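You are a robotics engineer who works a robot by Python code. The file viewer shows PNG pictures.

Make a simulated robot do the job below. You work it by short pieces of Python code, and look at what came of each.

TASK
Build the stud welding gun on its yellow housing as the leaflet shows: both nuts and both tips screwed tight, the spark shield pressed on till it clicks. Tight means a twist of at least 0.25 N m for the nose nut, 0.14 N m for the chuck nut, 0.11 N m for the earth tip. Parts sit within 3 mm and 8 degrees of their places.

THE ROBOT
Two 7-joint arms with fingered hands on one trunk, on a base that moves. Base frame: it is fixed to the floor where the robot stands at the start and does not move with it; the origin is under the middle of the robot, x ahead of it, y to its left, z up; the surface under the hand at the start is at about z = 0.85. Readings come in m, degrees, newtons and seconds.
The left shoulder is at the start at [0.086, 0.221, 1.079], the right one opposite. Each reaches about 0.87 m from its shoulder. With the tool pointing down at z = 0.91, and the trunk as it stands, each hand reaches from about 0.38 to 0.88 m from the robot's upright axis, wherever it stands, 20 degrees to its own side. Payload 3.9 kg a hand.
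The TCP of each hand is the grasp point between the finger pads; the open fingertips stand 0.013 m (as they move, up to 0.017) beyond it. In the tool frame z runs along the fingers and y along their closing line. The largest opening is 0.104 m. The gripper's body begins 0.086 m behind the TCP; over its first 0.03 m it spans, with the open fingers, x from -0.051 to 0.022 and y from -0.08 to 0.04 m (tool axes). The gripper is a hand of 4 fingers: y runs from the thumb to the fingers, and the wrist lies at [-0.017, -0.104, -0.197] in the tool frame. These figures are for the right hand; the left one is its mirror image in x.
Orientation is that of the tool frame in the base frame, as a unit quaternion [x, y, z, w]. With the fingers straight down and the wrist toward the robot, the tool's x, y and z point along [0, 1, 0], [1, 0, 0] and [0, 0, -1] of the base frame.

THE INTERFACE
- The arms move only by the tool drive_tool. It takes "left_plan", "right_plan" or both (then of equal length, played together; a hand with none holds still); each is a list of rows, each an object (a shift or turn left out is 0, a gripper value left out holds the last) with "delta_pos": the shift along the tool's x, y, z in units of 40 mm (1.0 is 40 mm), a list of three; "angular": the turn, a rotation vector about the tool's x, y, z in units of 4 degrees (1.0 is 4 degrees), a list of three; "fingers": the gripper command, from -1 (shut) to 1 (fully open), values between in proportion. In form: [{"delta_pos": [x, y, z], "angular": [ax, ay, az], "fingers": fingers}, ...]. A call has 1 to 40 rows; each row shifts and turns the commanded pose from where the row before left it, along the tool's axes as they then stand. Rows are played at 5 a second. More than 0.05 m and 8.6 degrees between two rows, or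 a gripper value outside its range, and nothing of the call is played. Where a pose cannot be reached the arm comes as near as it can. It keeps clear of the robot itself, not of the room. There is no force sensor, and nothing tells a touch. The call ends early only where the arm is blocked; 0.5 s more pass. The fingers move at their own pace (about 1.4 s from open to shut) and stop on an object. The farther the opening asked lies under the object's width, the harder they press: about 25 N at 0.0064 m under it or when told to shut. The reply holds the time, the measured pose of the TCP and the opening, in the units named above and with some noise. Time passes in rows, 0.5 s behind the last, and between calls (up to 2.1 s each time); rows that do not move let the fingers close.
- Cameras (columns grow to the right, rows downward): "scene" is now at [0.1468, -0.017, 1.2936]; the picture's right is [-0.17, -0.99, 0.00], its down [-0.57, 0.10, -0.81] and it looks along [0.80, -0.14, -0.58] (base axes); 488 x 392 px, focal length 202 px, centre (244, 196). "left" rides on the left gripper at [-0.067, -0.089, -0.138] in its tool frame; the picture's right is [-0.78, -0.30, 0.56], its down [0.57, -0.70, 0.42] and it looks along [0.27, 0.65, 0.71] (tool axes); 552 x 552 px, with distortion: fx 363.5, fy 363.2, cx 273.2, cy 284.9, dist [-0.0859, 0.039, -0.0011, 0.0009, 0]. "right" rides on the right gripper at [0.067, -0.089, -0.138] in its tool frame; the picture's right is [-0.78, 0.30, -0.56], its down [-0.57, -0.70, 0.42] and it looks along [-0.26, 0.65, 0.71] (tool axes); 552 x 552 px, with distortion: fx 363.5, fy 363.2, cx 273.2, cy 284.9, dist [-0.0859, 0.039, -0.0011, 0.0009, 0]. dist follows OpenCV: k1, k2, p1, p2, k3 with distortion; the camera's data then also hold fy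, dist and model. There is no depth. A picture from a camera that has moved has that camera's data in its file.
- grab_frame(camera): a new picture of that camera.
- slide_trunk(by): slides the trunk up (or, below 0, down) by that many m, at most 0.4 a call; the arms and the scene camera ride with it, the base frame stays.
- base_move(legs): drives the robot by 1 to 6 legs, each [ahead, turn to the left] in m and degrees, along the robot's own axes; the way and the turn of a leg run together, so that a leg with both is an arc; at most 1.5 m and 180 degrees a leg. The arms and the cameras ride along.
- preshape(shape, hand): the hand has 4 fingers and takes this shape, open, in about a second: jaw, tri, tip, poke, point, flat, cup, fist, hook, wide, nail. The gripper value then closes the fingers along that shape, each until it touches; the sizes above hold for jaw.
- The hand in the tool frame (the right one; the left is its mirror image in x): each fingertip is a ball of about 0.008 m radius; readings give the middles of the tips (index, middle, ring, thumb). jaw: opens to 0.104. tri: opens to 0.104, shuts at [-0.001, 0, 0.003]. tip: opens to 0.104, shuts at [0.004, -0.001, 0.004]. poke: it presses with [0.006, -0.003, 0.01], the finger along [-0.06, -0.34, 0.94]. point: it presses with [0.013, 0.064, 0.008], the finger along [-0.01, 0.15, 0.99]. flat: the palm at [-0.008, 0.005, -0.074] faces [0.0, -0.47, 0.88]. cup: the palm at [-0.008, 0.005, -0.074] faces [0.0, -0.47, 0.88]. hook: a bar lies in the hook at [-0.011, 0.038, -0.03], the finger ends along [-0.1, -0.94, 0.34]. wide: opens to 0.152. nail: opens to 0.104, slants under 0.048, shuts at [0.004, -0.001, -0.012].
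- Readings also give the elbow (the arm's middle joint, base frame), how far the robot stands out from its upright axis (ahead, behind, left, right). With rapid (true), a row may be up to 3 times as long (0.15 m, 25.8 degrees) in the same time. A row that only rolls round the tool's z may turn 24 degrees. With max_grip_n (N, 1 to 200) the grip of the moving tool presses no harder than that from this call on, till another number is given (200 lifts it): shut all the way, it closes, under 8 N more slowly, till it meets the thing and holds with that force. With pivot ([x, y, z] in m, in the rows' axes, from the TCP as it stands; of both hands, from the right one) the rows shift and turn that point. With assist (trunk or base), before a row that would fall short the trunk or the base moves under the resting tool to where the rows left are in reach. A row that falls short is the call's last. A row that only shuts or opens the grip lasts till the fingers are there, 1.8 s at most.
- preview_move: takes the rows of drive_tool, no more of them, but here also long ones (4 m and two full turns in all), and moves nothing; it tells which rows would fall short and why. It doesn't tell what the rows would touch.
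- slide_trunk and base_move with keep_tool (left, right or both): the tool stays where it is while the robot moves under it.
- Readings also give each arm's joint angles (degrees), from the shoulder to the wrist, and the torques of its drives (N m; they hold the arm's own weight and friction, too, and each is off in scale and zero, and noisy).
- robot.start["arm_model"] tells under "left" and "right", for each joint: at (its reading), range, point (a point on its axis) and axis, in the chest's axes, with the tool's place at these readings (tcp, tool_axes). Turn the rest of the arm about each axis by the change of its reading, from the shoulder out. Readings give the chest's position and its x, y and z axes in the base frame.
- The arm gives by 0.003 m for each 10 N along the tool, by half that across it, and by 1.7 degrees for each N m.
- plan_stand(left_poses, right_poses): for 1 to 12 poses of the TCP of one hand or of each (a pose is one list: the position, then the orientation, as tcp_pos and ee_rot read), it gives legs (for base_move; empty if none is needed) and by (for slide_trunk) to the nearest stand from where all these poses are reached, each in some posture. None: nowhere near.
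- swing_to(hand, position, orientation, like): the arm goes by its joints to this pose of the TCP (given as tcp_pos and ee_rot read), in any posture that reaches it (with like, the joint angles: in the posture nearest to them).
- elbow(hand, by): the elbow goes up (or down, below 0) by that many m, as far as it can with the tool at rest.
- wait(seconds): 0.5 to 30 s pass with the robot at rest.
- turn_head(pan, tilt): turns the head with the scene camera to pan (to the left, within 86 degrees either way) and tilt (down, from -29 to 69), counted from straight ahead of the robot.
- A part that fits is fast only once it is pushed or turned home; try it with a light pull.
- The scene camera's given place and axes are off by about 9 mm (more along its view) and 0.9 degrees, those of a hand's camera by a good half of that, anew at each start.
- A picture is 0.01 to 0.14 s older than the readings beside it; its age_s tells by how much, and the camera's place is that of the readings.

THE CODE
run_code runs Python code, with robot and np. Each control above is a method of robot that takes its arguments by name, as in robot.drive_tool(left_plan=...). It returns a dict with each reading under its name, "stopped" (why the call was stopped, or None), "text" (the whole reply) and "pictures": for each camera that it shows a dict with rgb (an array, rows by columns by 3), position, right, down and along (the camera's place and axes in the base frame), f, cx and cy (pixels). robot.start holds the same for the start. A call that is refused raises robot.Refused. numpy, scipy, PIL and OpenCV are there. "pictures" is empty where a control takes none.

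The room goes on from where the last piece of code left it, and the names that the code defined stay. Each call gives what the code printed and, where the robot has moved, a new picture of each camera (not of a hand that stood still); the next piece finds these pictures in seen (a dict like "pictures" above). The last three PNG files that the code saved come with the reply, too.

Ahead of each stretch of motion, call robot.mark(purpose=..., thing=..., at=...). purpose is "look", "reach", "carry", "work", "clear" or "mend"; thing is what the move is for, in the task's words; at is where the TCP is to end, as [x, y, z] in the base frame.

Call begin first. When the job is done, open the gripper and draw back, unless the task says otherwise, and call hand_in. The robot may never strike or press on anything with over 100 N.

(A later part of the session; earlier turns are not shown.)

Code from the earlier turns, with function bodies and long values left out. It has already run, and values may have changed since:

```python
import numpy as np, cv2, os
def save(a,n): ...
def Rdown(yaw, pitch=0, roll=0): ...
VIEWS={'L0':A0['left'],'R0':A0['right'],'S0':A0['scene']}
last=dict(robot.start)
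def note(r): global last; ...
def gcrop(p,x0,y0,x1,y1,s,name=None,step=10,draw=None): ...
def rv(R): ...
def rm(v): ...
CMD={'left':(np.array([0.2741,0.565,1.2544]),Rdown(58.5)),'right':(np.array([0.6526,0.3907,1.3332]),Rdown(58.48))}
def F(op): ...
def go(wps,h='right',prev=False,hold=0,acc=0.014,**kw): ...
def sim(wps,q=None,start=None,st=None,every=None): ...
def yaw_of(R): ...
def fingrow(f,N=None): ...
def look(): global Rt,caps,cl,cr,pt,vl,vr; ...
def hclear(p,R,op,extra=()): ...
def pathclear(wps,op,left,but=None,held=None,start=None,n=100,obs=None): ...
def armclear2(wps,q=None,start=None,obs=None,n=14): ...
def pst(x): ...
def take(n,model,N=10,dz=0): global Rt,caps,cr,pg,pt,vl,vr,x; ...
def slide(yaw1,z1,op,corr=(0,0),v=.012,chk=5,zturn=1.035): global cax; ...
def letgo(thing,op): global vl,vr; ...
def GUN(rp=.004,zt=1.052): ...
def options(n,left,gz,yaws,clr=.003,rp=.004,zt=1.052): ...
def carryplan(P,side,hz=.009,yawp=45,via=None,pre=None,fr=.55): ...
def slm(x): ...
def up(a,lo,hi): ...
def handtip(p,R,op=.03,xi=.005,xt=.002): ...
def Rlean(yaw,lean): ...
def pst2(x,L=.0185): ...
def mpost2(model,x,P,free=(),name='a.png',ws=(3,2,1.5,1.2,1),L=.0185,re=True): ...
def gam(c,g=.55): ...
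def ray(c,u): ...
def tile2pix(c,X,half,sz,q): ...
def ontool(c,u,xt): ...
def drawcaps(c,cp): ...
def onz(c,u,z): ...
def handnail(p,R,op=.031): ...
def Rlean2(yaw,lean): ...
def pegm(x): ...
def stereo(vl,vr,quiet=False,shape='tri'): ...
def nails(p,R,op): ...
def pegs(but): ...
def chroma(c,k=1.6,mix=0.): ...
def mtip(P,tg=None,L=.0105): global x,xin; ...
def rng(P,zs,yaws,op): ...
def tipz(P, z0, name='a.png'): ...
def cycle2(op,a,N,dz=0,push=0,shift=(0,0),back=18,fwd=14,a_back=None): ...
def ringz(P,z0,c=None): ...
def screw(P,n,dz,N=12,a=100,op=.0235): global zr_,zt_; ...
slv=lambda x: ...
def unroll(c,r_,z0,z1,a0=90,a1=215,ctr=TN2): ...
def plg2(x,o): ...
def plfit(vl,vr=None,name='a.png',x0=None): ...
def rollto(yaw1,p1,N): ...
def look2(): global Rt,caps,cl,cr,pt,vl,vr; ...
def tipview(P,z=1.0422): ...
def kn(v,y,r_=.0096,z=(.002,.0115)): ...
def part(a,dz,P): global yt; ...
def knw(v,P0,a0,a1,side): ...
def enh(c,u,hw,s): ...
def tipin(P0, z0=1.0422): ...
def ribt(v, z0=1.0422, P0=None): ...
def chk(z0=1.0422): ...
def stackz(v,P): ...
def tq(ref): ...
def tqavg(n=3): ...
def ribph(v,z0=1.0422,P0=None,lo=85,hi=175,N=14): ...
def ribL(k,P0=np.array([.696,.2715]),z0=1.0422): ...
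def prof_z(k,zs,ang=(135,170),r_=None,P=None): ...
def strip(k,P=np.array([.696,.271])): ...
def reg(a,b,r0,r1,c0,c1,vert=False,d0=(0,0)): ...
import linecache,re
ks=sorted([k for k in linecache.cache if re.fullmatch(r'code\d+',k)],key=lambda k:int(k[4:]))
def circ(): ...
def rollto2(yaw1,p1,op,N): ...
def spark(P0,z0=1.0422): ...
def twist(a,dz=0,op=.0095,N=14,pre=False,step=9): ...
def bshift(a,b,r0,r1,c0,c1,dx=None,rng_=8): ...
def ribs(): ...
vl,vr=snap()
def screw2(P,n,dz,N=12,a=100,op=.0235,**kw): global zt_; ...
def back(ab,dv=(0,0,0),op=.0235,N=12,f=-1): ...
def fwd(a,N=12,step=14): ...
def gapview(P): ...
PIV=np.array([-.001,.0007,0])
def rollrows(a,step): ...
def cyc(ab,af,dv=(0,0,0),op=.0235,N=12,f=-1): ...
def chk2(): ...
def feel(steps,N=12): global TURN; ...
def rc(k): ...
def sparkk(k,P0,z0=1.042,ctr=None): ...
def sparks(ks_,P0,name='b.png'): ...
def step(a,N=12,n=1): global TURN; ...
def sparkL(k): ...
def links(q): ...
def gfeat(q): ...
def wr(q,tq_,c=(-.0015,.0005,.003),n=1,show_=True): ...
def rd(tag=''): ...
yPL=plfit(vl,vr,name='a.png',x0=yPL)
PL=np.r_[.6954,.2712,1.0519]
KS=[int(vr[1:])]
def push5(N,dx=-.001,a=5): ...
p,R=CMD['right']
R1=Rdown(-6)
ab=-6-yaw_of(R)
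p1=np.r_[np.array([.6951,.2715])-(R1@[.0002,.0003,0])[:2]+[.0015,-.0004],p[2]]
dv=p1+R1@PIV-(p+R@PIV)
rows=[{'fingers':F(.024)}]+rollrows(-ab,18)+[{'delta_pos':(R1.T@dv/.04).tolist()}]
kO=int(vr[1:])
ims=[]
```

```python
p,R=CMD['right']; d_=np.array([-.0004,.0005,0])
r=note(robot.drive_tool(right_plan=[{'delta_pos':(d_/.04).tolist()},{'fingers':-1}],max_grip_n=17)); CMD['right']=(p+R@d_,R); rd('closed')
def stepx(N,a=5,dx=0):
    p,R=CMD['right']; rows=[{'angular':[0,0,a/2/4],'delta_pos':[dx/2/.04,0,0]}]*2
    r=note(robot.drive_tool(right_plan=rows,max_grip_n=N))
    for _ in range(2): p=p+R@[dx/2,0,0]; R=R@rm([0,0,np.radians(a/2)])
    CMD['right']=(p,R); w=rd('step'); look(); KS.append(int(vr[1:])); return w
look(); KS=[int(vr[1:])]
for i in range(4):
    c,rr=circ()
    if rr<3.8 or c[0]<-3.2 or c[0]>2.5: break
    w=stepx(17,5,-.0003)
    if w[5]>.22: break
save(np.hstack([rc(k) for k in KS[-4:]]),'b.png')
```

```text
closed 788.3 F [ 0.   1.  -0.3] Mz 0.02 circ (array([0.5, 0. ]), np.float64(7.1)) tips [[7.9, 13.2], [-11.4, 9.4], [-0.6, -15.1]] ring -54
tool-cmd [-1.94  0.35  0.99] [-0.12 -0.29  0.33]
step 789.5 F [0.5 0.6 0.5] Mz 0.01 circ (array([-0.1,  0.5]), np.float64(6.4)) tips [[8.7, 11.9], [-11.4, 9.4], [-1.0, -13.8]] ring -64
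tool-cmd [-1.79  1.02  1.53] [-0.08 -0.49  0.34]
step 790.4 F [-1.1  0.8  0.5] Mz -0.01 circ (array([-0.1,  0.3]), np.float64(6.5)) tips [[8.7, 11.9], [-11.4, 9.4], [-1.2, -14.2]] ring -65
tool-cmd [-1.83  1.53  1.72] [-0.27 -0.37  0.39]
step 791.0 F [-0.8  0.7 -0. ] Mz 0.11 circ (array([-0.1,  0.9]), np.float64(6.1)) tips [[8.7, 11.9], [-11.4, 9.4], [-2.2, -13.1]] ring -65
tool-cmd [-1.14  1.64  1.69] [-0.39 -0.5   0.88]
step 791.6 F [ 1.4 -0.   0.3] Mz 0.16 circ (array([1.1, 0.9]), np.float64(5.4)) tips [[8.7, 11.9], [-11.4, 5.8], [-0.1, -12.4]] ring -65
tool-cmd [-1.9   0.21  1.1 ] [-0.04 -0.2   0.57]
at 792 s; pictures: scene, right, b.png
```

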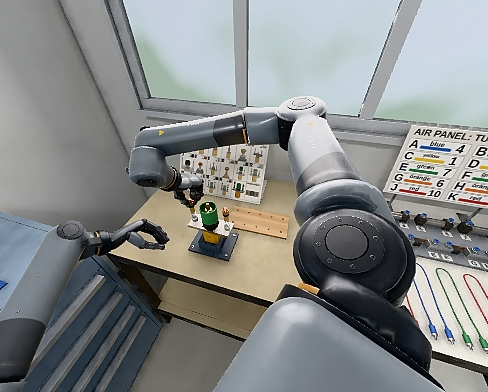

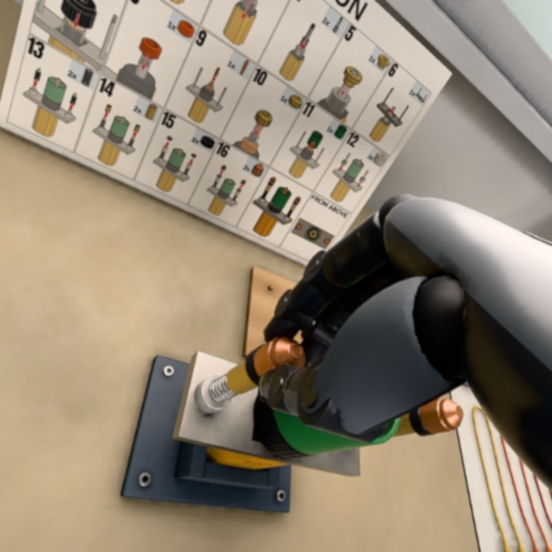

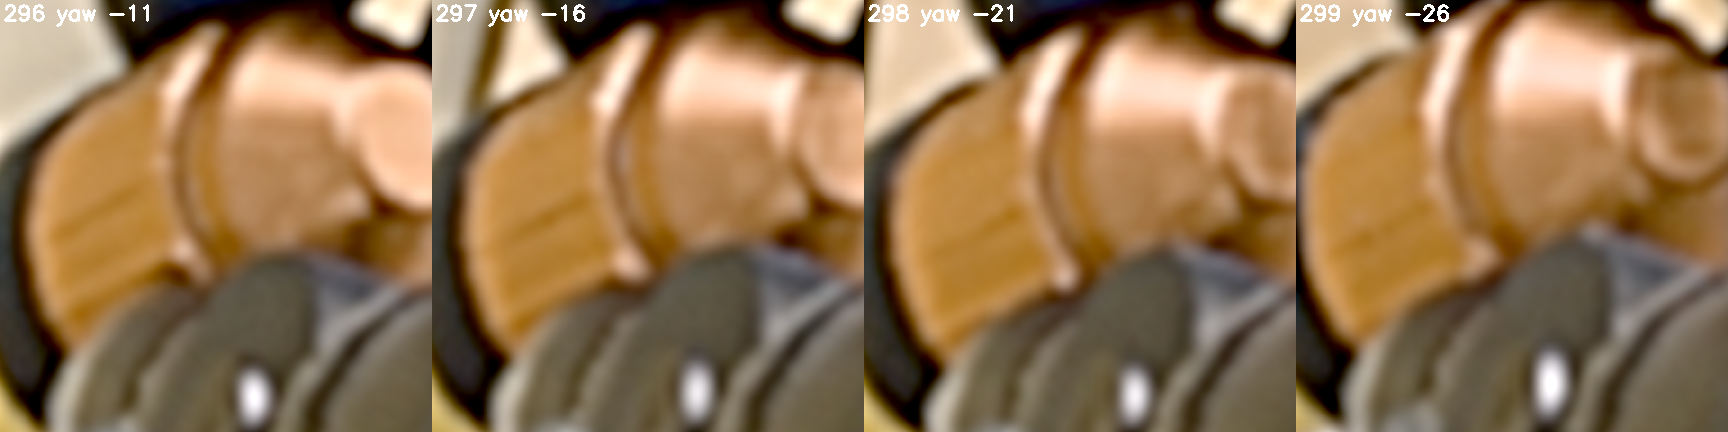

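```python
ws=[]
for i in range(2): note(robot.wait(seconds=.5)); ws.append(rd())
print('mean',np.round(np.mean(ws,0),2)); look2(); KS.append(int(vr[1:]))
def ribstrips(ks_,name='b.png'):
    ims=[]
    for k in ks_:
        u,a0,y=ribph('R%d'%k); un=u/(cv2.GaussianBlur(u,(0,0),sigmaX=70,sigmaY=1)+3)
        pr=un[8:48].mean(0); pr=cv2.GaussianBlur(pr[None].astype(np.float32),(0,0),sigmaX=12,sigmaY=.1)[0]; j=300+int(np.argmin(pr[300:640]))
        im=np.ascontiguousarray(np.clip(128+(un-.97)*1100,0,255).astype(np.uint8)); cv2.putText(im,'%d a0 %.1f line %.1f'%(k,a0%360,a0%360+j/10),(3,20),0,.6,255,2); ims.append(im[:, :1000])
        bar=np.full((6,1000),255,np.uint8); bar[:,::100]=0; bar[:,1::100]=0; ims.append(bar)
    save(np.dstack([np.vstack(ims)]*3),name)
ribstrips([kO]+KS)
```

```text
792.1 F [1.4 0.1 0.4] Mz 0.03 circ (array([1.1, 0.9]), np.float64(5.4)) tips [[8.7, 11.9], [-11.4, 5.8], [-0.1, -12.4]] ring -65
 792.6 F [1.3 0.4 0.4] Mz 0.06 circ (array([1.1, 0.9]), np.float64(5.4)) tips [[8.7, 11.9], [-11.4, 5.8], [-0.1, -12.4]] ring -65
mean [1.39 0.26 0.43 0.   0.   0.04]
tool-cmd [-1.95  0.15  1.07] [-0.06 -0.25  0.53]
at 793 s; pictures: scene, b.png
```

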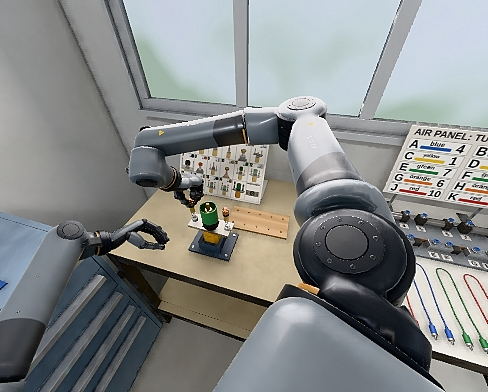

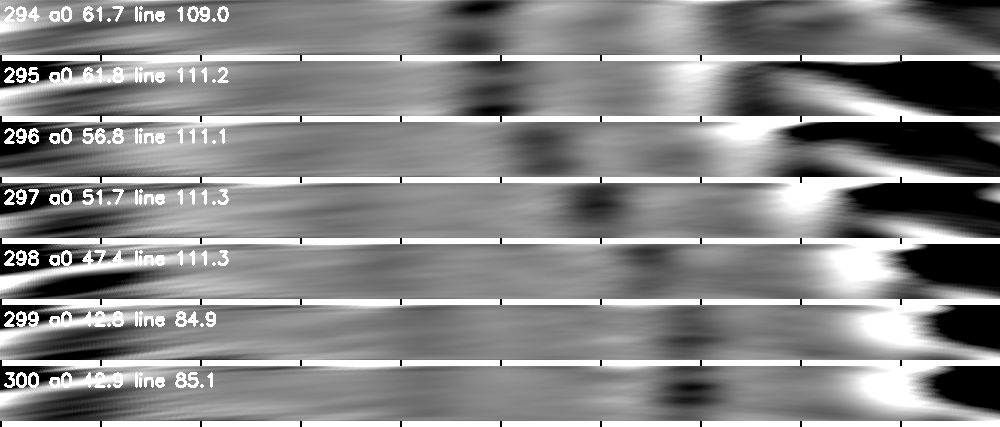

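```python
for i in range(3):
    w=stepx(17,5,0); note(robot.wait(seconds=.5)); w=(w+rd())/2; c,rr=circ()
    if w[5]>.17 or rr<3.8 or c[0]<-3.2 or c[0]>2.8: break
ribstrips(KS[-4:]); save(np.hstack([enh(gam(VIEWS['R%d'%j],.7),np.array([290,362]),44,5) for j in KS[-3:]]),'a.png')
```

```text
step 793.3 F [ 2.2 -0.4 -0.4] Mz 0.18 circ (array([1. , 1.1]), np.float64(5.5)) tips [[8.2, 12.5], [-10.7, 7.8], [-0.1, -12.4]] ring -65
tool-cmd [-2.31  0.74  1.02] [-0.07 -0.34  1.03]
 793.8 F [2.3 0.4 0.3] Mz 0.10 circ (array([1.2, 1. ]), np.float64(5.5)) tips [[8.2, 12.5], [-11.2, 6.1], [-0.1, -12.4]] ring -65
step 794.5 F [ 1.4 -0.2  0.7] Mz 0.19 circ (array([1.4, 0.4]), np.float64(5.8)) tips [[8.2, 12.5], [-11.2, 6.1], [-0.2, -13.3]] ring -65
tool-cmd [-2.16  0.3   1.06] [-0.16 -0.46  0.84]
 795.0 F [1.5 0.2 0.3] Mz 0.13 circ (array([1.4, 0.4]), np.float64(5.8)) tips [[8.2, 12.5], [-11.2, 6.1], [-0.2, -13.3]] ring -65
step 795.7 F [ 3.4  0.5 -0.7] Mz 0.26 circ (array([0.9, 0.2]), np.float64(5.5)) tips [[7.8, 11.8], [-11.2, 6.1], [-0.2, -13.3]] ring -65
tool-cmd [-1.91  0.21  1.32] [-0.23 -0.01  0.76]
 796.2 F [3.2 0.7 0.1] Mz 0.19 circ (array([0.9, 0.2]), np.float64(5.5)) tips [[7.8, 11.8], [-11.2, 6.1], [-0.2, -13.3]] ring -65
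at 796 s; pictures: scene, right, b.png, a.png
```

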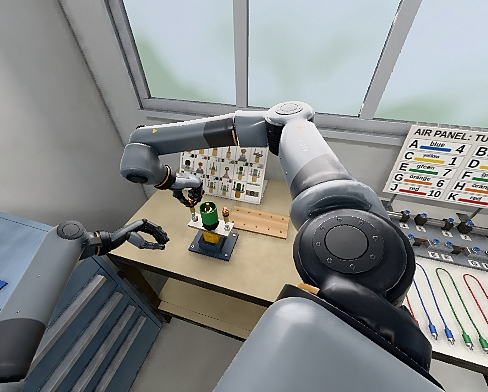

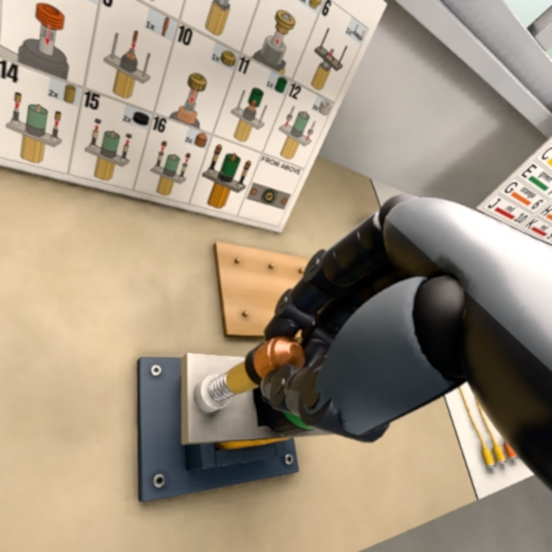

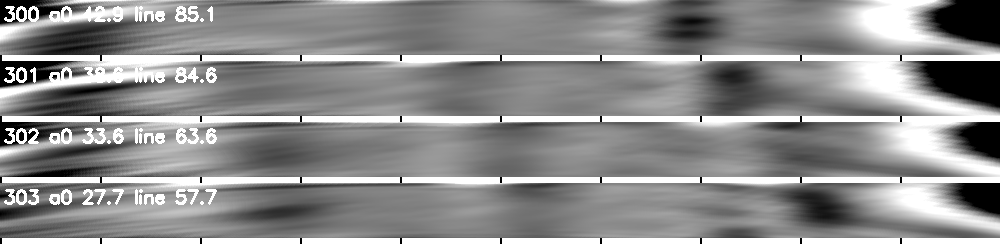

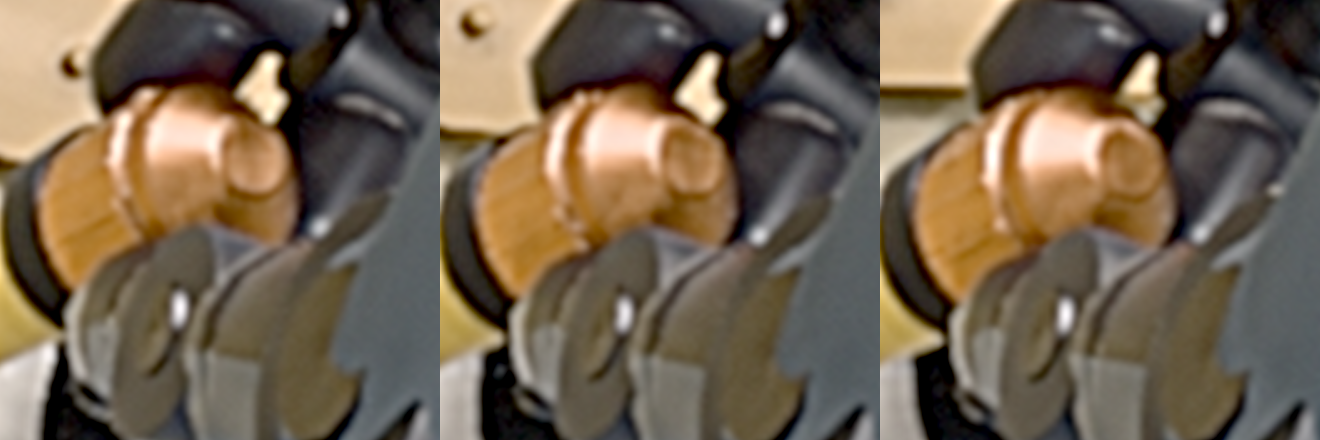

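```python
look2(); y=plfit(vl,vr,name='a.png',x0=yPL)
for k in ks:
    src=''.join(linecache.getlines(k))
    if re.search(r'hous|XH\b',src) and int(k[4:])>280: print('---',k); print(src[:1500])
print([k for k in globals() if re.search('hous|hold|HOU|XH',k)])
save(np.hstack([gcrop(VIEWS[vl],250,200,450,400,3.5),gcrop(VIEWS[vr],120,330,320,530,3.5)]),'b.png')
```

```text
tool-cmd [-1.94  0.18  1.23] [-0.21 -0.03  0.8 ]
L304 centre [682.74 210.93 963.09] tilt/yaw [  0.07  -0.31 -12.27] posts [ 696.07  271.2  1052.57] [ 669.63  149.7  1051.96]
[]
at 796 s; pictures: a.png, b.png
```

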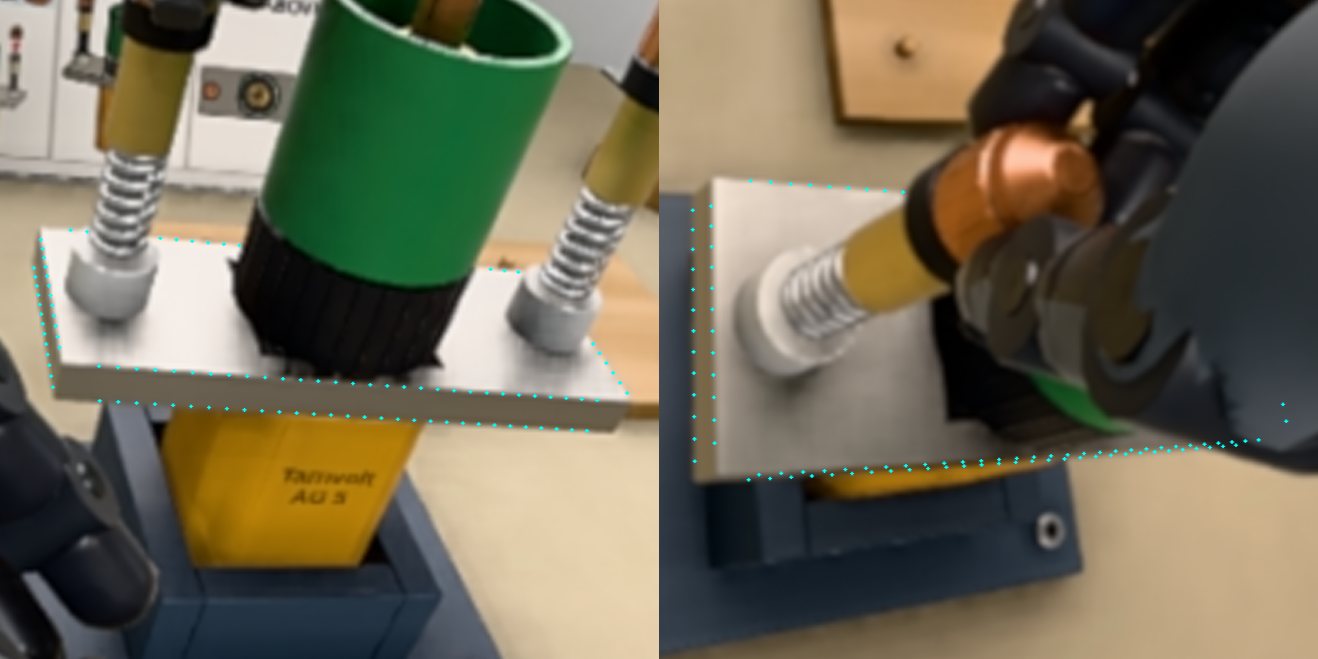

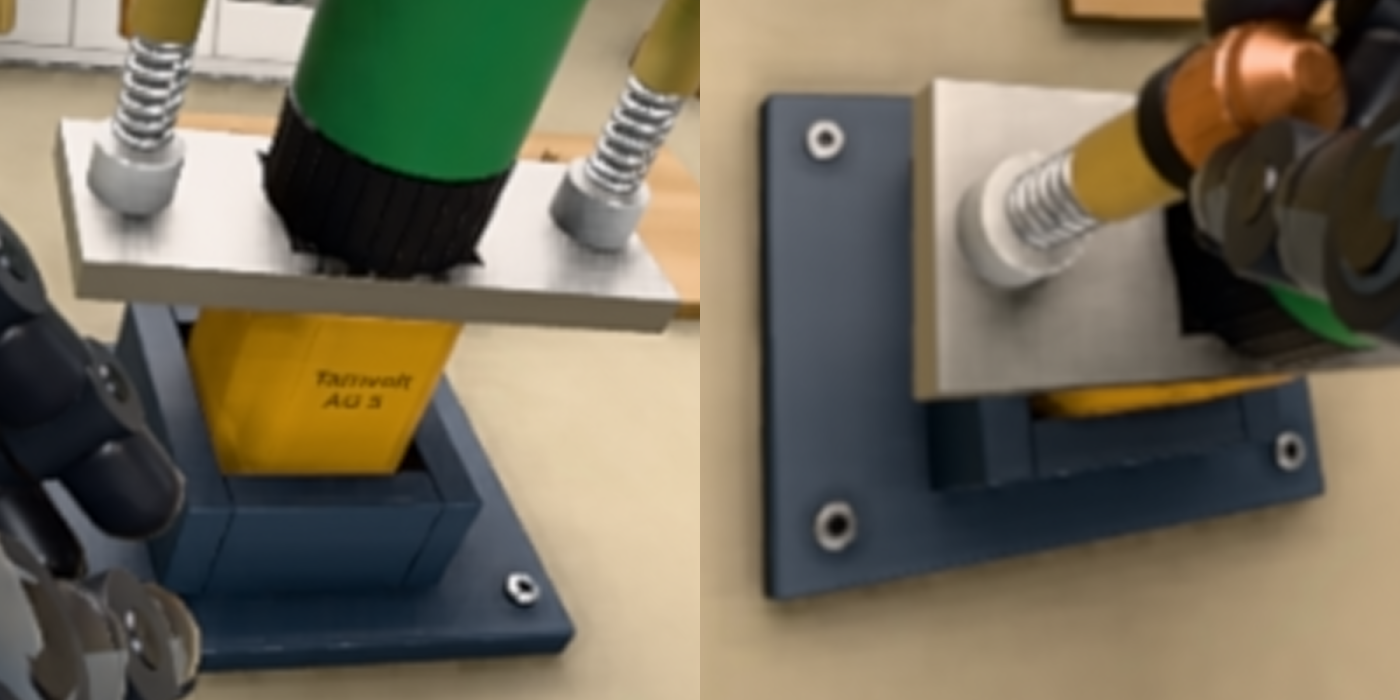

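```python
p,R=CMD['right']; p1=p+[-.0031,.0006,0]
robot.mark(purpose='work',thing='gun plate (set square to the housing)',at=p1.tolist())
d_=R.T@(p1-p)
r=note(robot.drive_tool(right_plan=[{'delta_pos':(d_*s/.04).tolist()} for s in (.25,.5,.25)],max_grip_n=17)); CMD['right']=(p1,R); rd('moved')
look2(); y=plfit(vl,vr,name='a.png',x0=np.r_[yPL[:5],np.radians(-10.3),yPL[6:]])
```

```text
moved 797.2 F [-0.  -3.1 -0.4] Mz 0.26 circ (array([1.6, 1.6]), np.float64(5.5)) tips [[8.3, 13.3], [-11.2, 6.1], [0.1, -11.9]] ring -65
tool-cmd [-0.61 -0.25  0.93] [-0.19 -0.2   0.82]
L305 centre [682.55 210.77 962.83] tilt/yaw [  0.06  -0.31 -12.31] posts [ 695.9   271.03 1052.31] [ 669.38  149.55 1051.69]
at 797 s; pictures: scene, a.png
```

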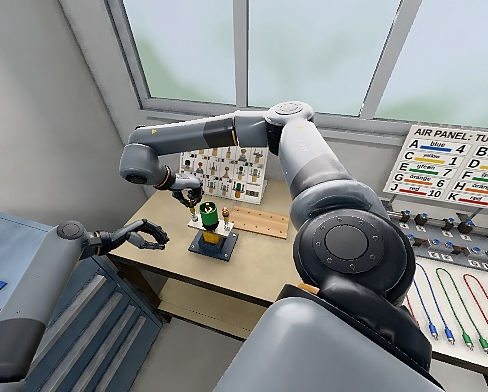

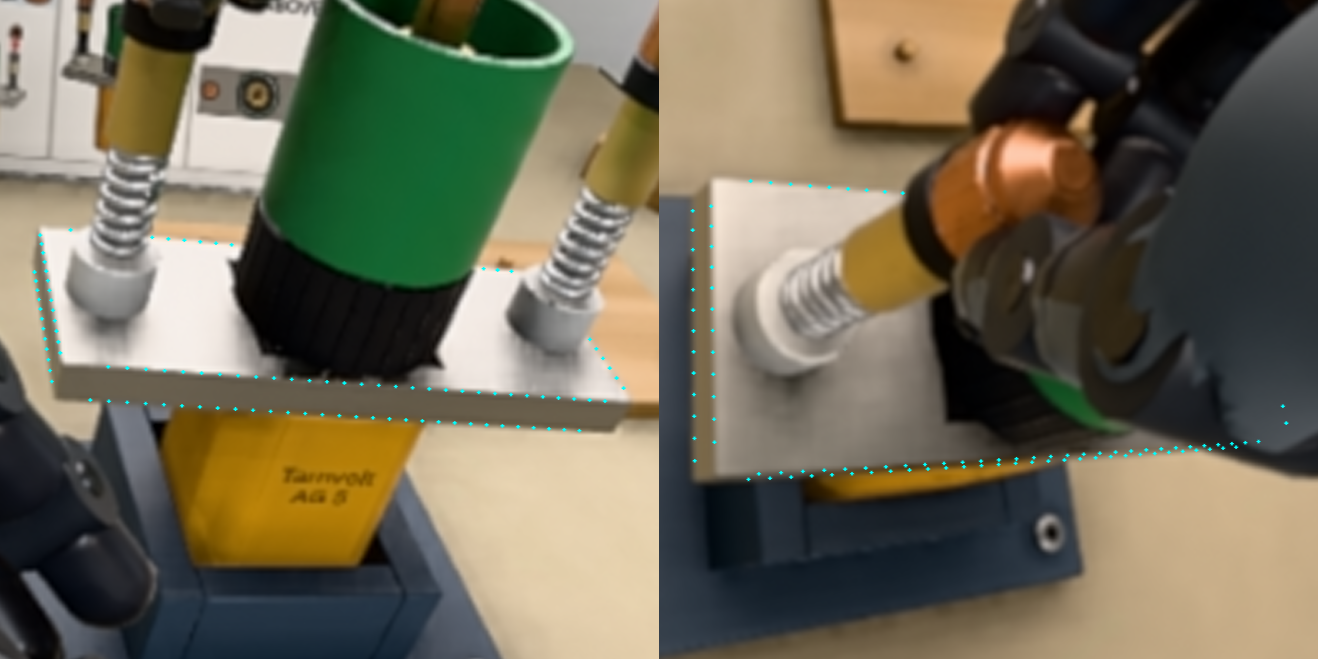

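```python
p,R=CMD['right']; dv=np.array([-.0018,.0004,0]); rows=[]; pk,Rk=p,R
for s in (.25,.75,1):
    R1=R@rm([0,0,np.radians(-8*s)]); p1=p+dv*s
    rows.append({'delta_pos':(Rk.T@(p1-pk)/.04).tolist(),'angular':(np.degrees(rv(Rk.T@R1))/4).tolist()}); pk,Rk=p1,R1
r=note(robot.drive_tool(right_plan=rows,max_grip_n=17)); CMD['right']=(pk,Rk); rd('moved')
look2(); y=plfit(vl,vr,name='a.png',x0=np.r_[yPL[:5],np.radians(-10.8),yPL[6:]])
```

```text
moved 798.0 F [ 1.7 -3.8 -1. ] Mz 0.05 circ (array([2.2, 2.7]), np.float64(5.8)) tips [[8.8, 14.9], [-11.2, 6.1], [2.7, -11.1]] ring -65
tool-cmd [-0.43 -1.    1.19] [-0.12 -0.59  0.17]
L306 centre [682.51 211.04 963.18] tilt/yaw [  0.06  -0.37 -12.16] posts [ 695.71  271.24 1052.73] [ 669.51  149.69 1051.98]
at 798 s; pictures: scene, right, a.png
```

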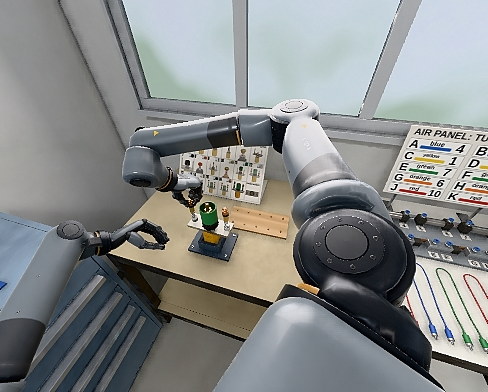

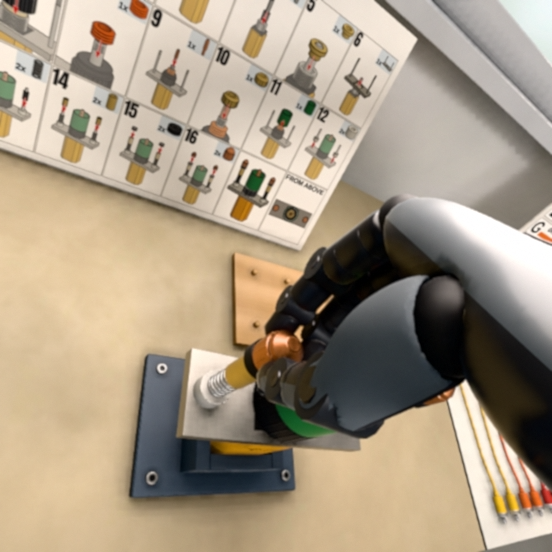

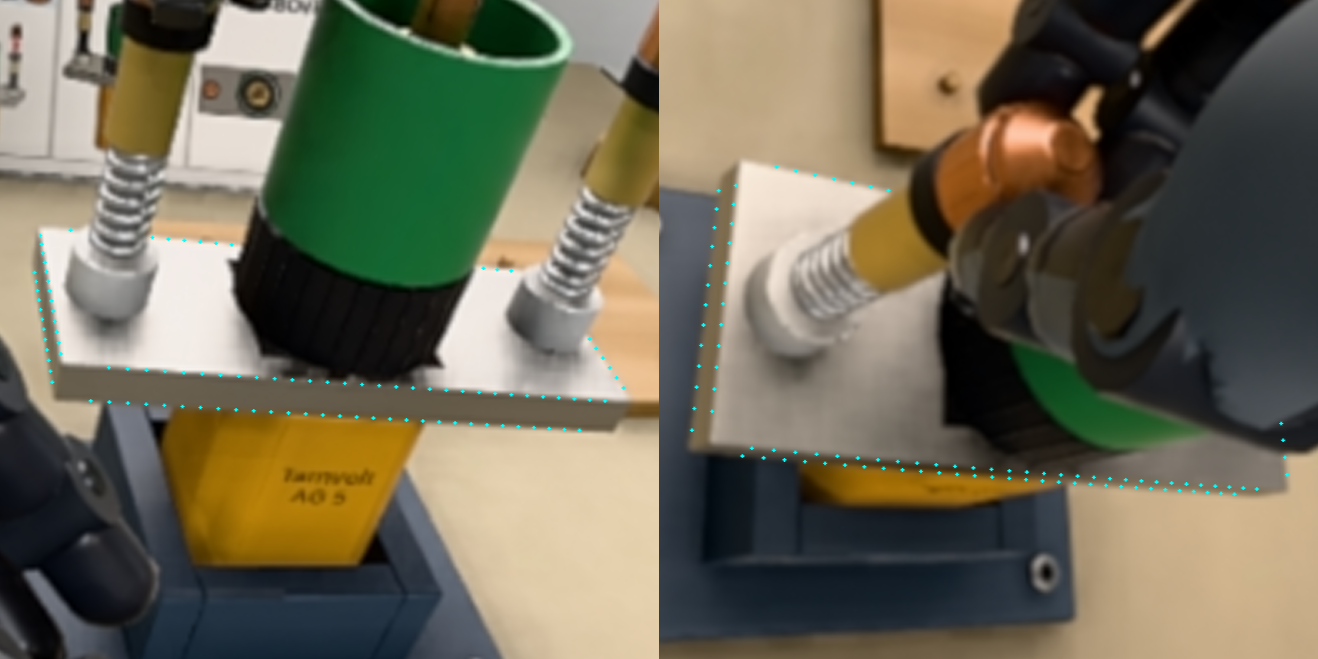

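```python
p,R=CMD['right']; R1=Rdown(-12); pa=np.r_[np.array([.6957,.2712])-(R1@[-.0013,.0055,0])[:2]+[.0015,-.0005],p[2]-.0005]; pb=pa+R1@[0,-.0052,0]; print(p,pa,pb)
print(hclear(pb,R1,.024))
robot.mark(purpose='work',thing='gun plate (set square to the housing)',at=pb.tolist())
fingrow(F(.024),N=12)
go([dict(p=pa,R=R1,v=.004,r=.001),dict(p=pb,R=R1,v=.004)]); rd('pushed')
look2(); y=plfit(vl,vr,name='a.png',x0=np.r_[yPL[:5],np.radians(-11),yPL[6:]]); q=tipin(np.array([.695,.2713]),1.0422)
```

```text
[0.69153219 0.27032772 1.0529    ] [0.69209047 0.27311511 1.0524    ] [0.68700411 0.27419625 1.0524    ]
{'shield': np.float64(0.01773818923984901), 'chuck': np.float64(0.023326337027344324), 'PL': np.float64(0.003065386502911157), 'PR': np.float64(0.08375917204225006)}
right t 801.1 tcp [0.6862 0.2757 1.0545] off mm [-0.8  1.5  2.1] rot [-0.16  0.02  0.07] open 0.0229 q [75.0, 77.5, -77.8, 103.0, -118.7, 94.0, -66.9] trunk 1.296
   tips [[9.7, 21.1, 4.2], [-11.3, 21.1, 3.5], [-29.1, -6.2, -53.6], [1.6, -20.8, 3.6]] tq [14.11, 4.29, 8.41, -0.69, 0.58, 0.08, 0.05]
pushed 801.1 F [ 0.1 -2.1  0.6] Mz 0.03 circ (array([-0.8,  1.4]), np.float64(14.3)) tips [[9.7, 21.1], [-11.3, 21.1], [1.6, -20.8]] ring -54
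tool-cmd [-0.44  0.78  1.41] [-0.38 -0.07  0.03]
L307 centre [682.53 210.98 962.72] tilt/yaw [  0.13  -0.17 -11.28] posts [ 694.89  271.69 1052.05] [ 670.57  149.75 1051.75]
tip R [694.28 272.16] both [694.14 272.56] zL 1042.14 in tool R [-1.08  8.1  11.56] both [-0.72  7.89 11.63]
at 801 s; pictures: scene, right, a.png
```

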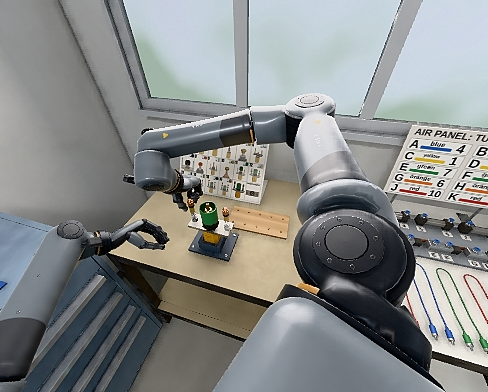

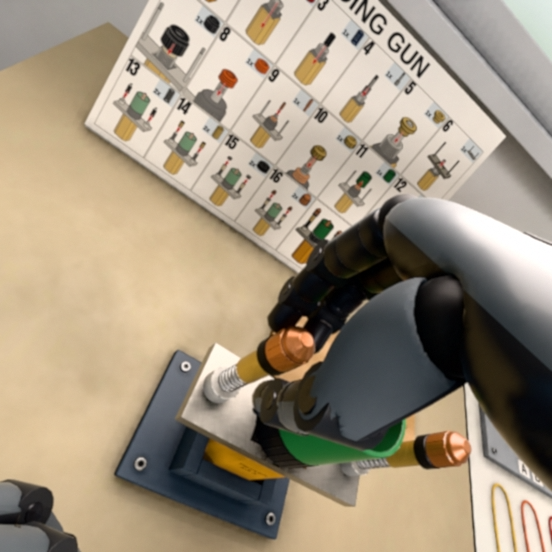

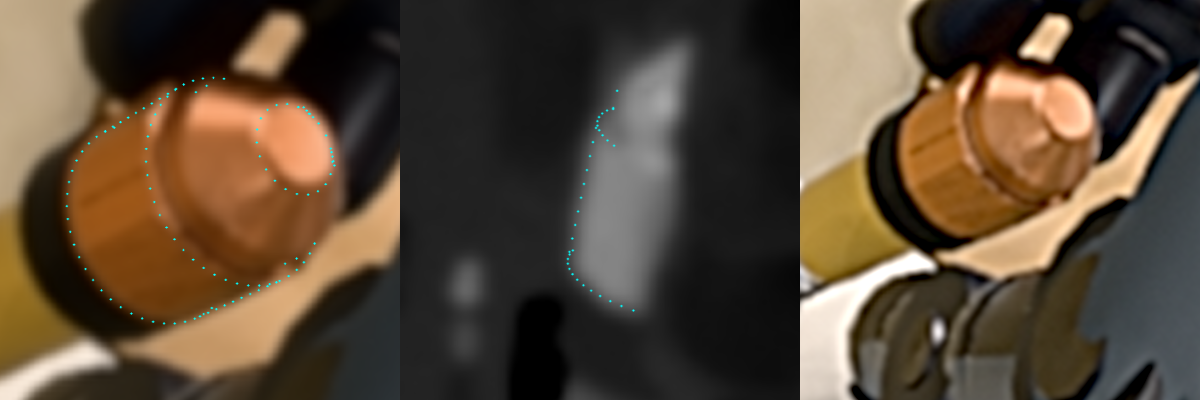

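```python
p,R=CMD['right']; go(dict(p=p+R@[0,-.0021,0],R=R,v=.003)); rd('pushed')
look2(); y=plfit(vl,vr,name='a.png',x0=np.r_[yPL[:5],np.radians(-9.8),yPL[6:]])
```

```text
right t 801.8 tcp [0.6848 0.2756 1.0545] off mm [-0.1  1.   2.1] rot [-0.16  0.02  0.07] open 0.0241 q [75.0, 77.3, -77.8, 103.1, -118.7, 94.2, -66.7] trunk 1.297
   tips [[9.7, 21.1, 4.2], [-11.3, 19.8, 4.5], [-29.1, -6.2, -53.6], [1.6, -20.8, 3.6]] tq [14.78, 4.9, 8.95, 0.07, 0.96, 0.19, -0.02]
pushed 801.8 F [-1.3 -3.5 -0.9] Mz -0.02 circ (array([0.4, 1.2]), np.float64(14.0)) tips [[9.7, 21.1], [-11.3, 19.8], [1.6, -20.8]] ring -54
tool-cmd [0.21 0.61 0.75] [-0.37 -0.09 -0.01]
L308 centre [682.21 211.42 962.99] tilt/yaw [  0.18  -0.24 -10.12] posts [ 693.42  272.26 1052.38] [ 671.57  149.85 1051.95]
at 802 s; pictures: scene, a.png
```

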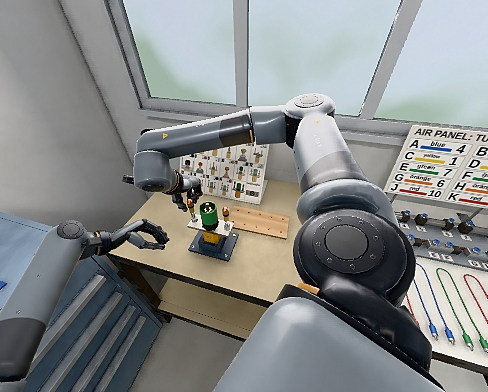

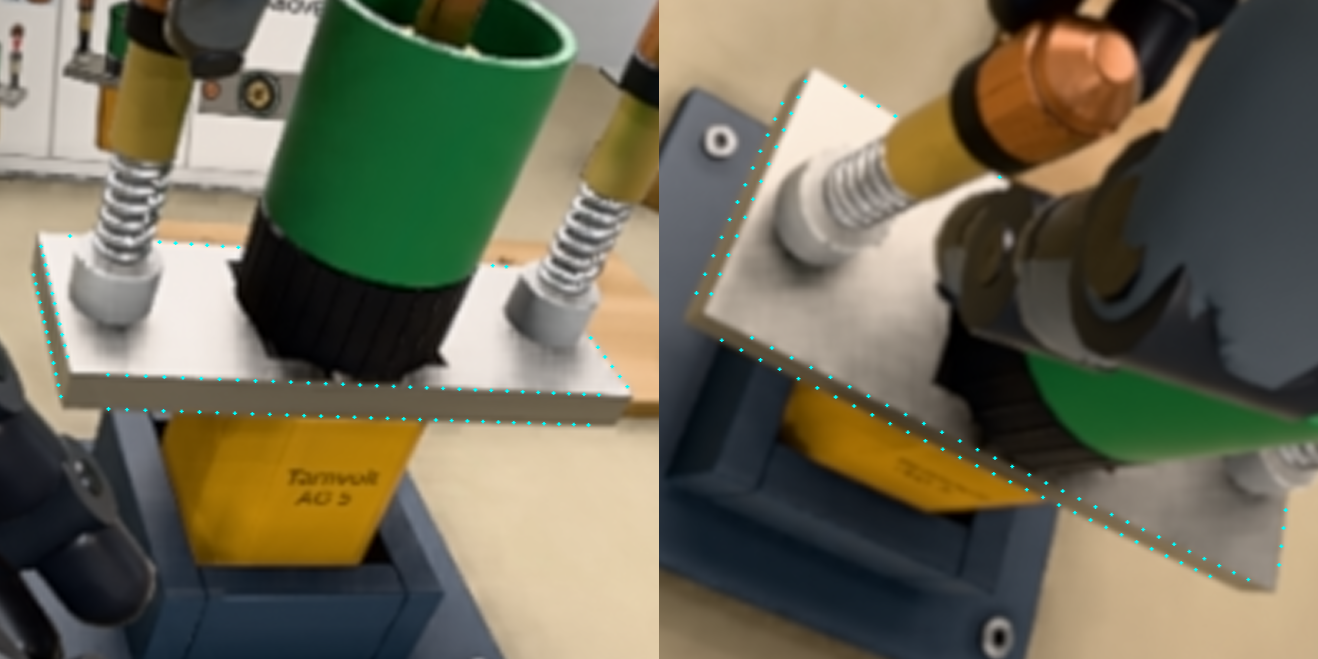

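```python
Lk=sorted(int(k[1:]) for k in VIEWS if re.fullmatch(r'L\d+',k))
pos={k:np.round(VIEWS['L%d'%k]['position'],3).tolist() for k in Lk}
prev=None
for k in Lk:
    if prev is None or np.linalg.norm(np.array(pos[k])-prev)>.004: print(k,pos[k],end=' | '); prev=np.array(pos[k])
print()
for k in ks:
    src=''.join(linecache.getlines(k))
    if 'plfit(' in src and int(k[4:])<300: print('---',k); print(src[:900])
```

```text
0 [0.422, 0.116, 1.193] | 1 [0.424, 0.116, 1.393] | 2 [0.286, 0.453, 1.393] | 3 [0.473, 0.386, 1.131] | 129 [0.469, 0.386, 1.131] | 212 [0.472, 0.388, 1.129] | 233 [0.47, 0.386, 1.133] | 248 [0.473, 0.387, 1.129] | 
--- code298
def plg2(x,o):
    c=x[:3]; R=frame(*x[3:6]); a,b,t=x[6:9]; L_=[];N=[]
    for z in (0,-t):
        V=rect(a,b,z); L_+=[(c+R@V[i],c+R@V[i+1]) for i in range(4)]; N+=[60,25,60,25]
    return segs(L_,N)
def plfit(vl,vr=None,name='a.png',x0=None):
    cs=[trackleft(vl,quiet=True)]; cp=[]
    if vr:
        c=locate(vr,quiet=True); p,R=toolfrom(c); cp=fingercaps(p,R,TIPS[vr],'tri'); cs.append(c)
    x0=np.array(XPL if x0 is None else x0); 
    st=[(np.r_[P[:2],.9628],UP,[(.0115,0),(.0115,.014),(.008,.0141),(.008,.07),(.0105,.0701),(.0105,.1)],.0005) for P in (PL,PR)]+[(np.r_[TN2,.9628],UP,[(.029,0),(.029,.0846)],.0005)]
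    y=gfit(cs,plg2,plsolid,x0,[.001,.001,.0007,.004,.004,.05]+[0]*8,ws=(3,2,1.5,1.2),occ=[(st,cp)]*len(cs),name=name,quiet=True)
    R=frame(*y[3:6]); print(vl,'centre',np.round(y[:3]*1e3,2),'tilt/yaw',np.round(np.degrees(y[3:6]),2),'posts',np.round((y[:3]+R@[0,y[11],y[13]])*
at 802 s; pictures: none, as the robot has not moved
```

```python
p0,R0=CMD['right']
pa=p0+R0@[0,.007,0]
pb=pa+[0,0,.048]
for pe,yaw in (((0.62,0.12,1.16),-12),((0.60,0.08,1.16),0),((0.58,0.05,1.15),10),((0.58,0.0,1.15),20)):
    w=[dict(p=pa,R=R0,v=.02,r=.002),dict(p=pb,R=R0,v=.08,r=.012),dict(p=np.array(pe),R=Rdown(yaw),v=.15,f=1)]
    print(pe,yaw); sim(w); print(armclear2(w,obs=GUN()))
    print(pathclear(w[1:],.024,[],obs=GUN(),start=(pa,R0)), pathclear(w[2:],.104,[],obs=GUN(),start=(pb,R0)))
```

```text
(0.62, 0.12, 1.16) -12
end q [  82  114  -71  137 -102   99  -70] least margin 7 j4 at 35/36 max err 0.0000 min|q6| 93
155
{'shield': 18, 'chuck': 25, 'PL': 7, 'spL': 35, 'slL': 11, 'rL': 3, 'tL': 1, 'leaf': 331} {'leaf': 319}
(0.6, 0.08, 1.16) 0
end q [ 38 147 -32 143 -84  66 -85] least margin 0 j2 at 29/36 max err 0.0128 min|q6| 64
155
{'shield': 18, 'chuck': 25, 'PL': 7, 'spL': 35, 'slL': 11, 'rL': 3, 'tL': 1, 'leaf': 331} {'leaf': 318}
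(0.58, 0.05, 1.15) 10
end q [  51  147  -47  144  -85   63 -102] least margin 0 j2 at 24/36 max err 0.0473 min|q6| 58
155
{'shield': 18, 'chuck': 25, 'PL': 7, 'spL': 35, 'slL': 11, 'rL': 3, 'tL': 1, 'leaf': 331} {'leaf': 318}
(0.58, 0.0, 1.15) 20
end q [  77  147  -77  144  -88   65 -128] least margin 0 j2 at 21/36 max err 0.0858 min|q6| 54
155
{'shield': 18, 'chuck': 25, 'PL': 7, 'spL': 35, 'slL': 11, 'rL': 3, 'tL': 1, 'leaf': 331} {'leaf': 312}
at 802 s; pictures: none, as the robot has not moved
```

```python
from PIL import Image
a=robot.grab_frame(camera='scene')['pictures']['scene']['rgb']
b=robot.grab_frame(camera='left')['pictures']['left']['rgb']
Image.fromarray(a).resize((976,784),Image.LANCZOS).save('s_pre.png')
Image.fromarray(b).resize((1104,1104),Image.LANCZOS).save('l_pre.png')
```

```text
at 802 s; pictures: s_pre.png, l_pre.png
```

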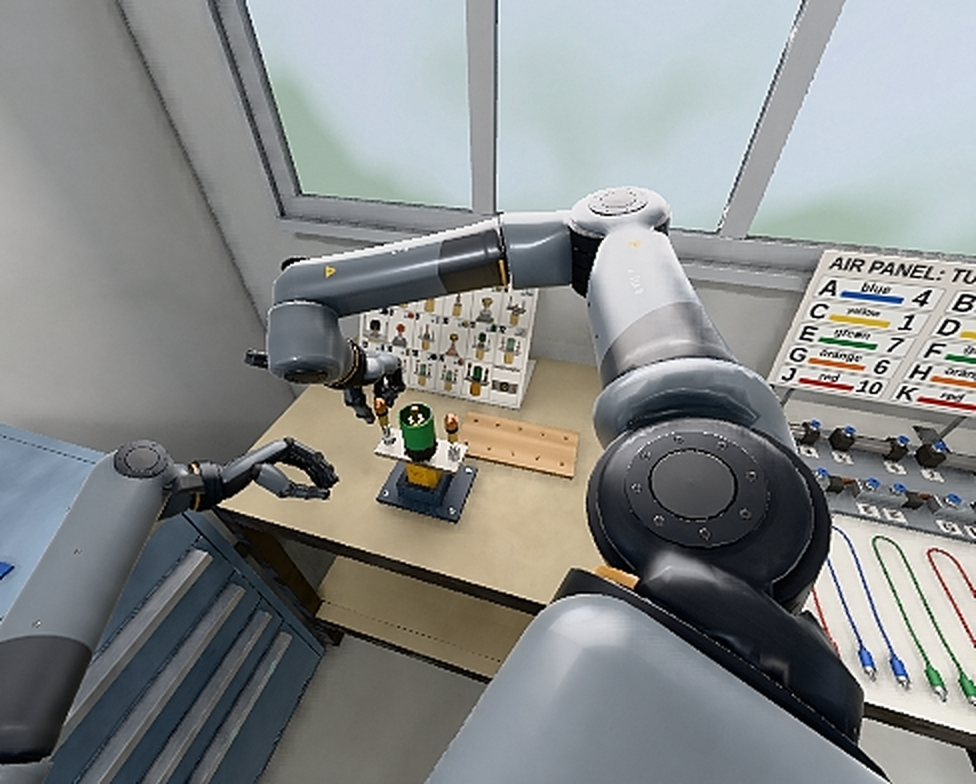

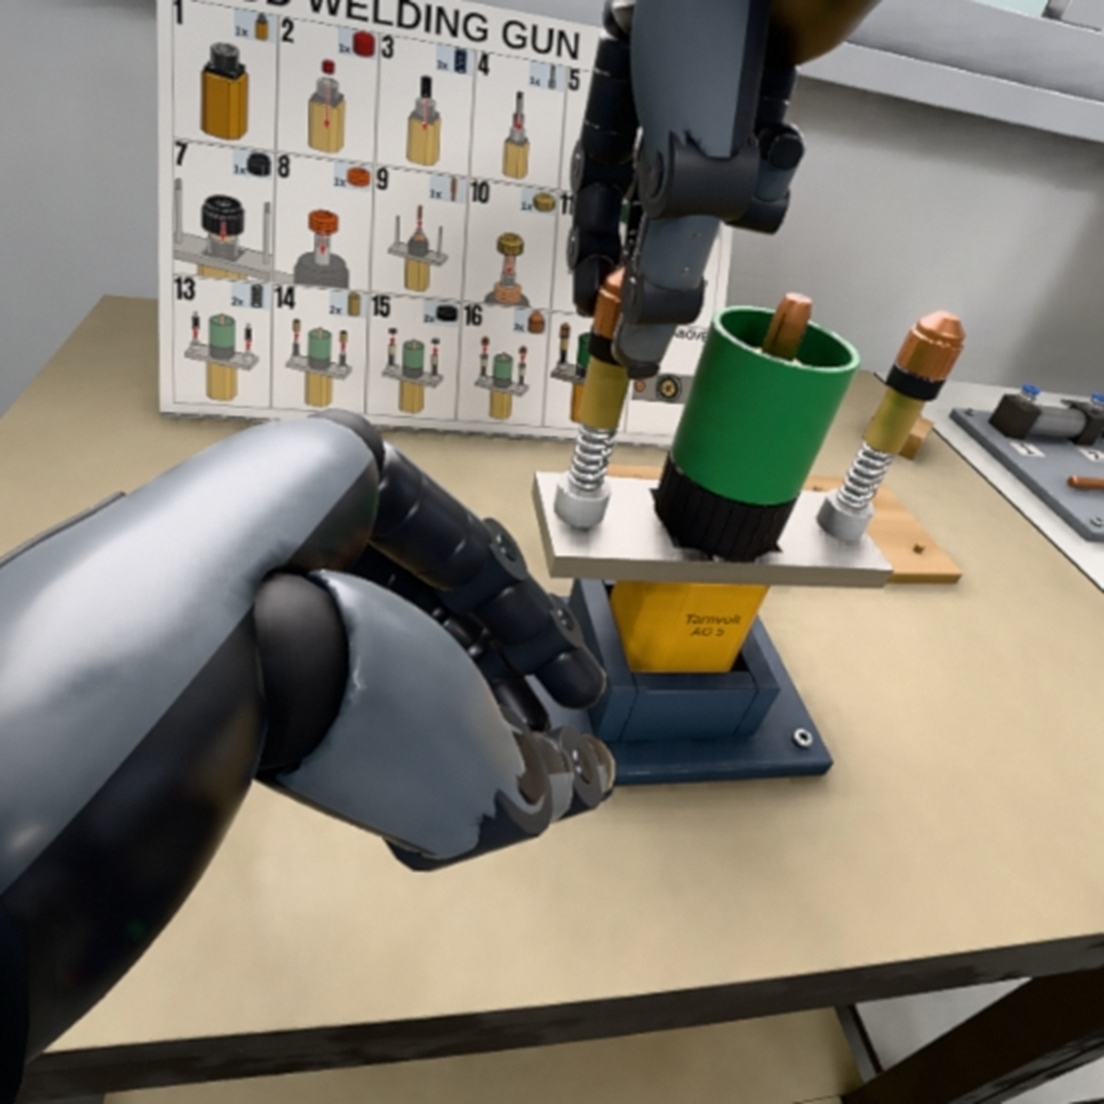

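```python
for pe,yaw in (((0.67,0.16,1.20),-12),((0.68,0.12,1.19),-12),((0.66,0.19,1.20),-12),((0.70,0.10,1.19),-12)):
    w=[dict(p=pa,R=R0,v=.01,r=.002,f=F(.04)),dict(p=pb,R=R0,v=.03,r=.012),dict(p=np.array(pe),R=Rdown(yaw),v=.045,f=1)]
    print(pe,yaw); sim(w); print(armclear2(w,obs=GUN()))
    print(pathclear(w[1:],.04,[],obs=GUN(),start=(pa,R0)), pathclear(w[2:],.104,[],obs=GUN(),start=(pb,R0)))
    go(w,prev=True)
pl_,Rl_=CMD['left']
for d in ([-.05,0,.04],[-.06,-.01,.05],[-.04,0.0,.06]):
    go([dict(p=pl_+d,R=Rl_,v=.03,f=1)],h='left',prev=True)
print(Rl_[:,2],Rl_[:,1])
```

```text
(0.67, 0.16, 1.2) -12
end q [  86  107  -70  123 -104  102  -79] least margin 13 j6 at 35/36 max err 0.0000 min|q6| 93
155
{'shield': 21, 'chuck': 25, 'PL': 14, 'spL': 37, 'slL': 16, 'rL': 9, 'tL': 8, 'leaf': 325} {'leaf': 320}
PREVIEW 9 rows: every row is in reach
right fingertips at the last pose, as now bent (base frame): [[0.691, 0.166, 1.198], [0.686, 0.147, 1.198], [0.655, 0.134, 1.256], [0.648, 0.167, 1.199]]
(0.68, 0.12, 1.19) -12
end q [  83  117  -70  127 -103   97  -82] least margin 17 j4 at 35/36 max err 0.0000 min|q6| 93
155
{'shield': 21, 'chuck': 25, 'PL': 14, 'spL': 37, 'slL': 16, 'rL': 9, 'tL': 8, 'leaf': 325} {'leaf': 305}
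PREVIEW 9 rows: every row is in reach
right fingertips at the last pose, as now bent (base frame): [[0.701, 0.126, 1.188], [0.696, 0.107, 1.188], [0.665, 0.094, 1.246], [0.658, 0.127, 1.189]]
(0.66, 0.19, 1.2) -12
end q [  87  100  -71  119 -104  105  -75] least margin 10 j6 at 35/36 max err 0.0000 min|q6| 93
155
{'shield': 21, 'chuck': 25, 'PL': 14, 'spL': 37, 'slL': 16, 'rL': 9, 'tL': 8, 'leaf': 325} {'leaf': 322}
PREVIEW 8 rows: every row is in reach
right fingertips at the last pose, as now bent (base frame): [[0.68, 0.196, 1.198], [0.675, 0.177, 1.198], [0.645, 0.164, 1.256], [0.638, 0.197, 1.199]]
(0.7, 0.1, 1.19) -12
end q [  81  122  -71  127 -103   93  -87] least margin 17 j4 at 35/36 max err 0.0000 min|q6| 93
155
{'shield': 21, 'chuck': 25, 'PL': 14, 'spL': 38, 'slL': 16, 'rL': 9, 'tL': 8, 'leaf': 315} {'leaf': 287}
PREVIEW 10 rows: every row is in reach
right fingertips at the last pose, as now bent (base frame): [[0.721, 0.106, 1.188], [0.716, 0.087, 1.188], [0.686, 0.074, 1.246], [0.678, 0.107, 1.189]]
PREVIEW 5 rows: every row is in reach
left fingertips at the last pose, as now bent (base frame): [[0.53, 0.322, 1.037], [0.53, 0.335, 1.023], [0.532, 0.35, 1.012], [0.508, 0.328, 1.031]]
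PREVIEW 5 rows: every row is in reach
left fingertips at the last pose, as now bent (base frame): [[0.52, 0.312, 1.047], [0.52, 0.325, 1.033], [0.522, 0.34, 1.022], [0.498, 0.318, 1.041]]
PREVIEW 5 rows: every row is in reach
left fingertips at the last pose, as now bent (base frame): [[0.54, 0.322, 1.057], [0.54, 0.335, 1.043], [0.541, 0.35, 1.032], [0.518, 0.328, 1.051]]
[ 0.04502587 -0.73123689 -0.68063594] [ 9.97801836e-01 -2.42638173e-04  6.62679159e-02]
at 802 s; pictures: scene
```

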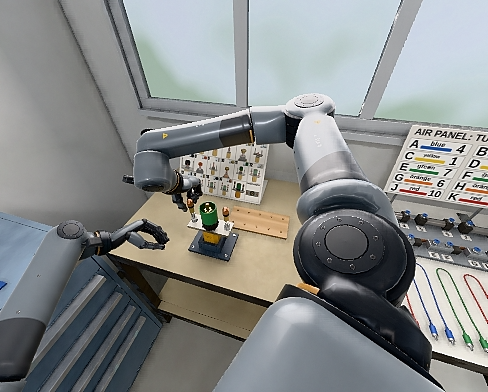

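```python
pe=np.array([0.68,0.12,1.19])
w=[dict(p=pa,R=R0,v=.004,r=.001,f=F(.04)),dict(p=pb,R=R0,v=.025,r=.012),dict(p=pe,R=R0,v=.045,f=1)]
robot.mark(purpose='clear',thing='earth tip',at=pe.tolist())
r=go(w)
print(r.get('stopped'),last['right_tcp_pos'],last['right_opening'])
```

```text
right t 804.5 tcp [0.6798 0.1206 1.1916] off mm [-0.2  0.6  1.6] rot [0.   0.   0.23] open 0.1029 q [80.2, 117.0, -68.1, 127.8, -102.8, 96.4, -81.7] trunk 1.2956
   tips [[11.6, 57.0, 2.8], [-11.1, 60.3, 3.4], [-29.1, -6.2, -53.6], [0.1, -59.3, 0.6]] tq [6.57, 3.38, 7.09, -3.55, 0.13, 0.11, 0.04]
None [0.6798, 0.1206, 1.1916] 0.1029
at 804 s; pictures: scene, right
```

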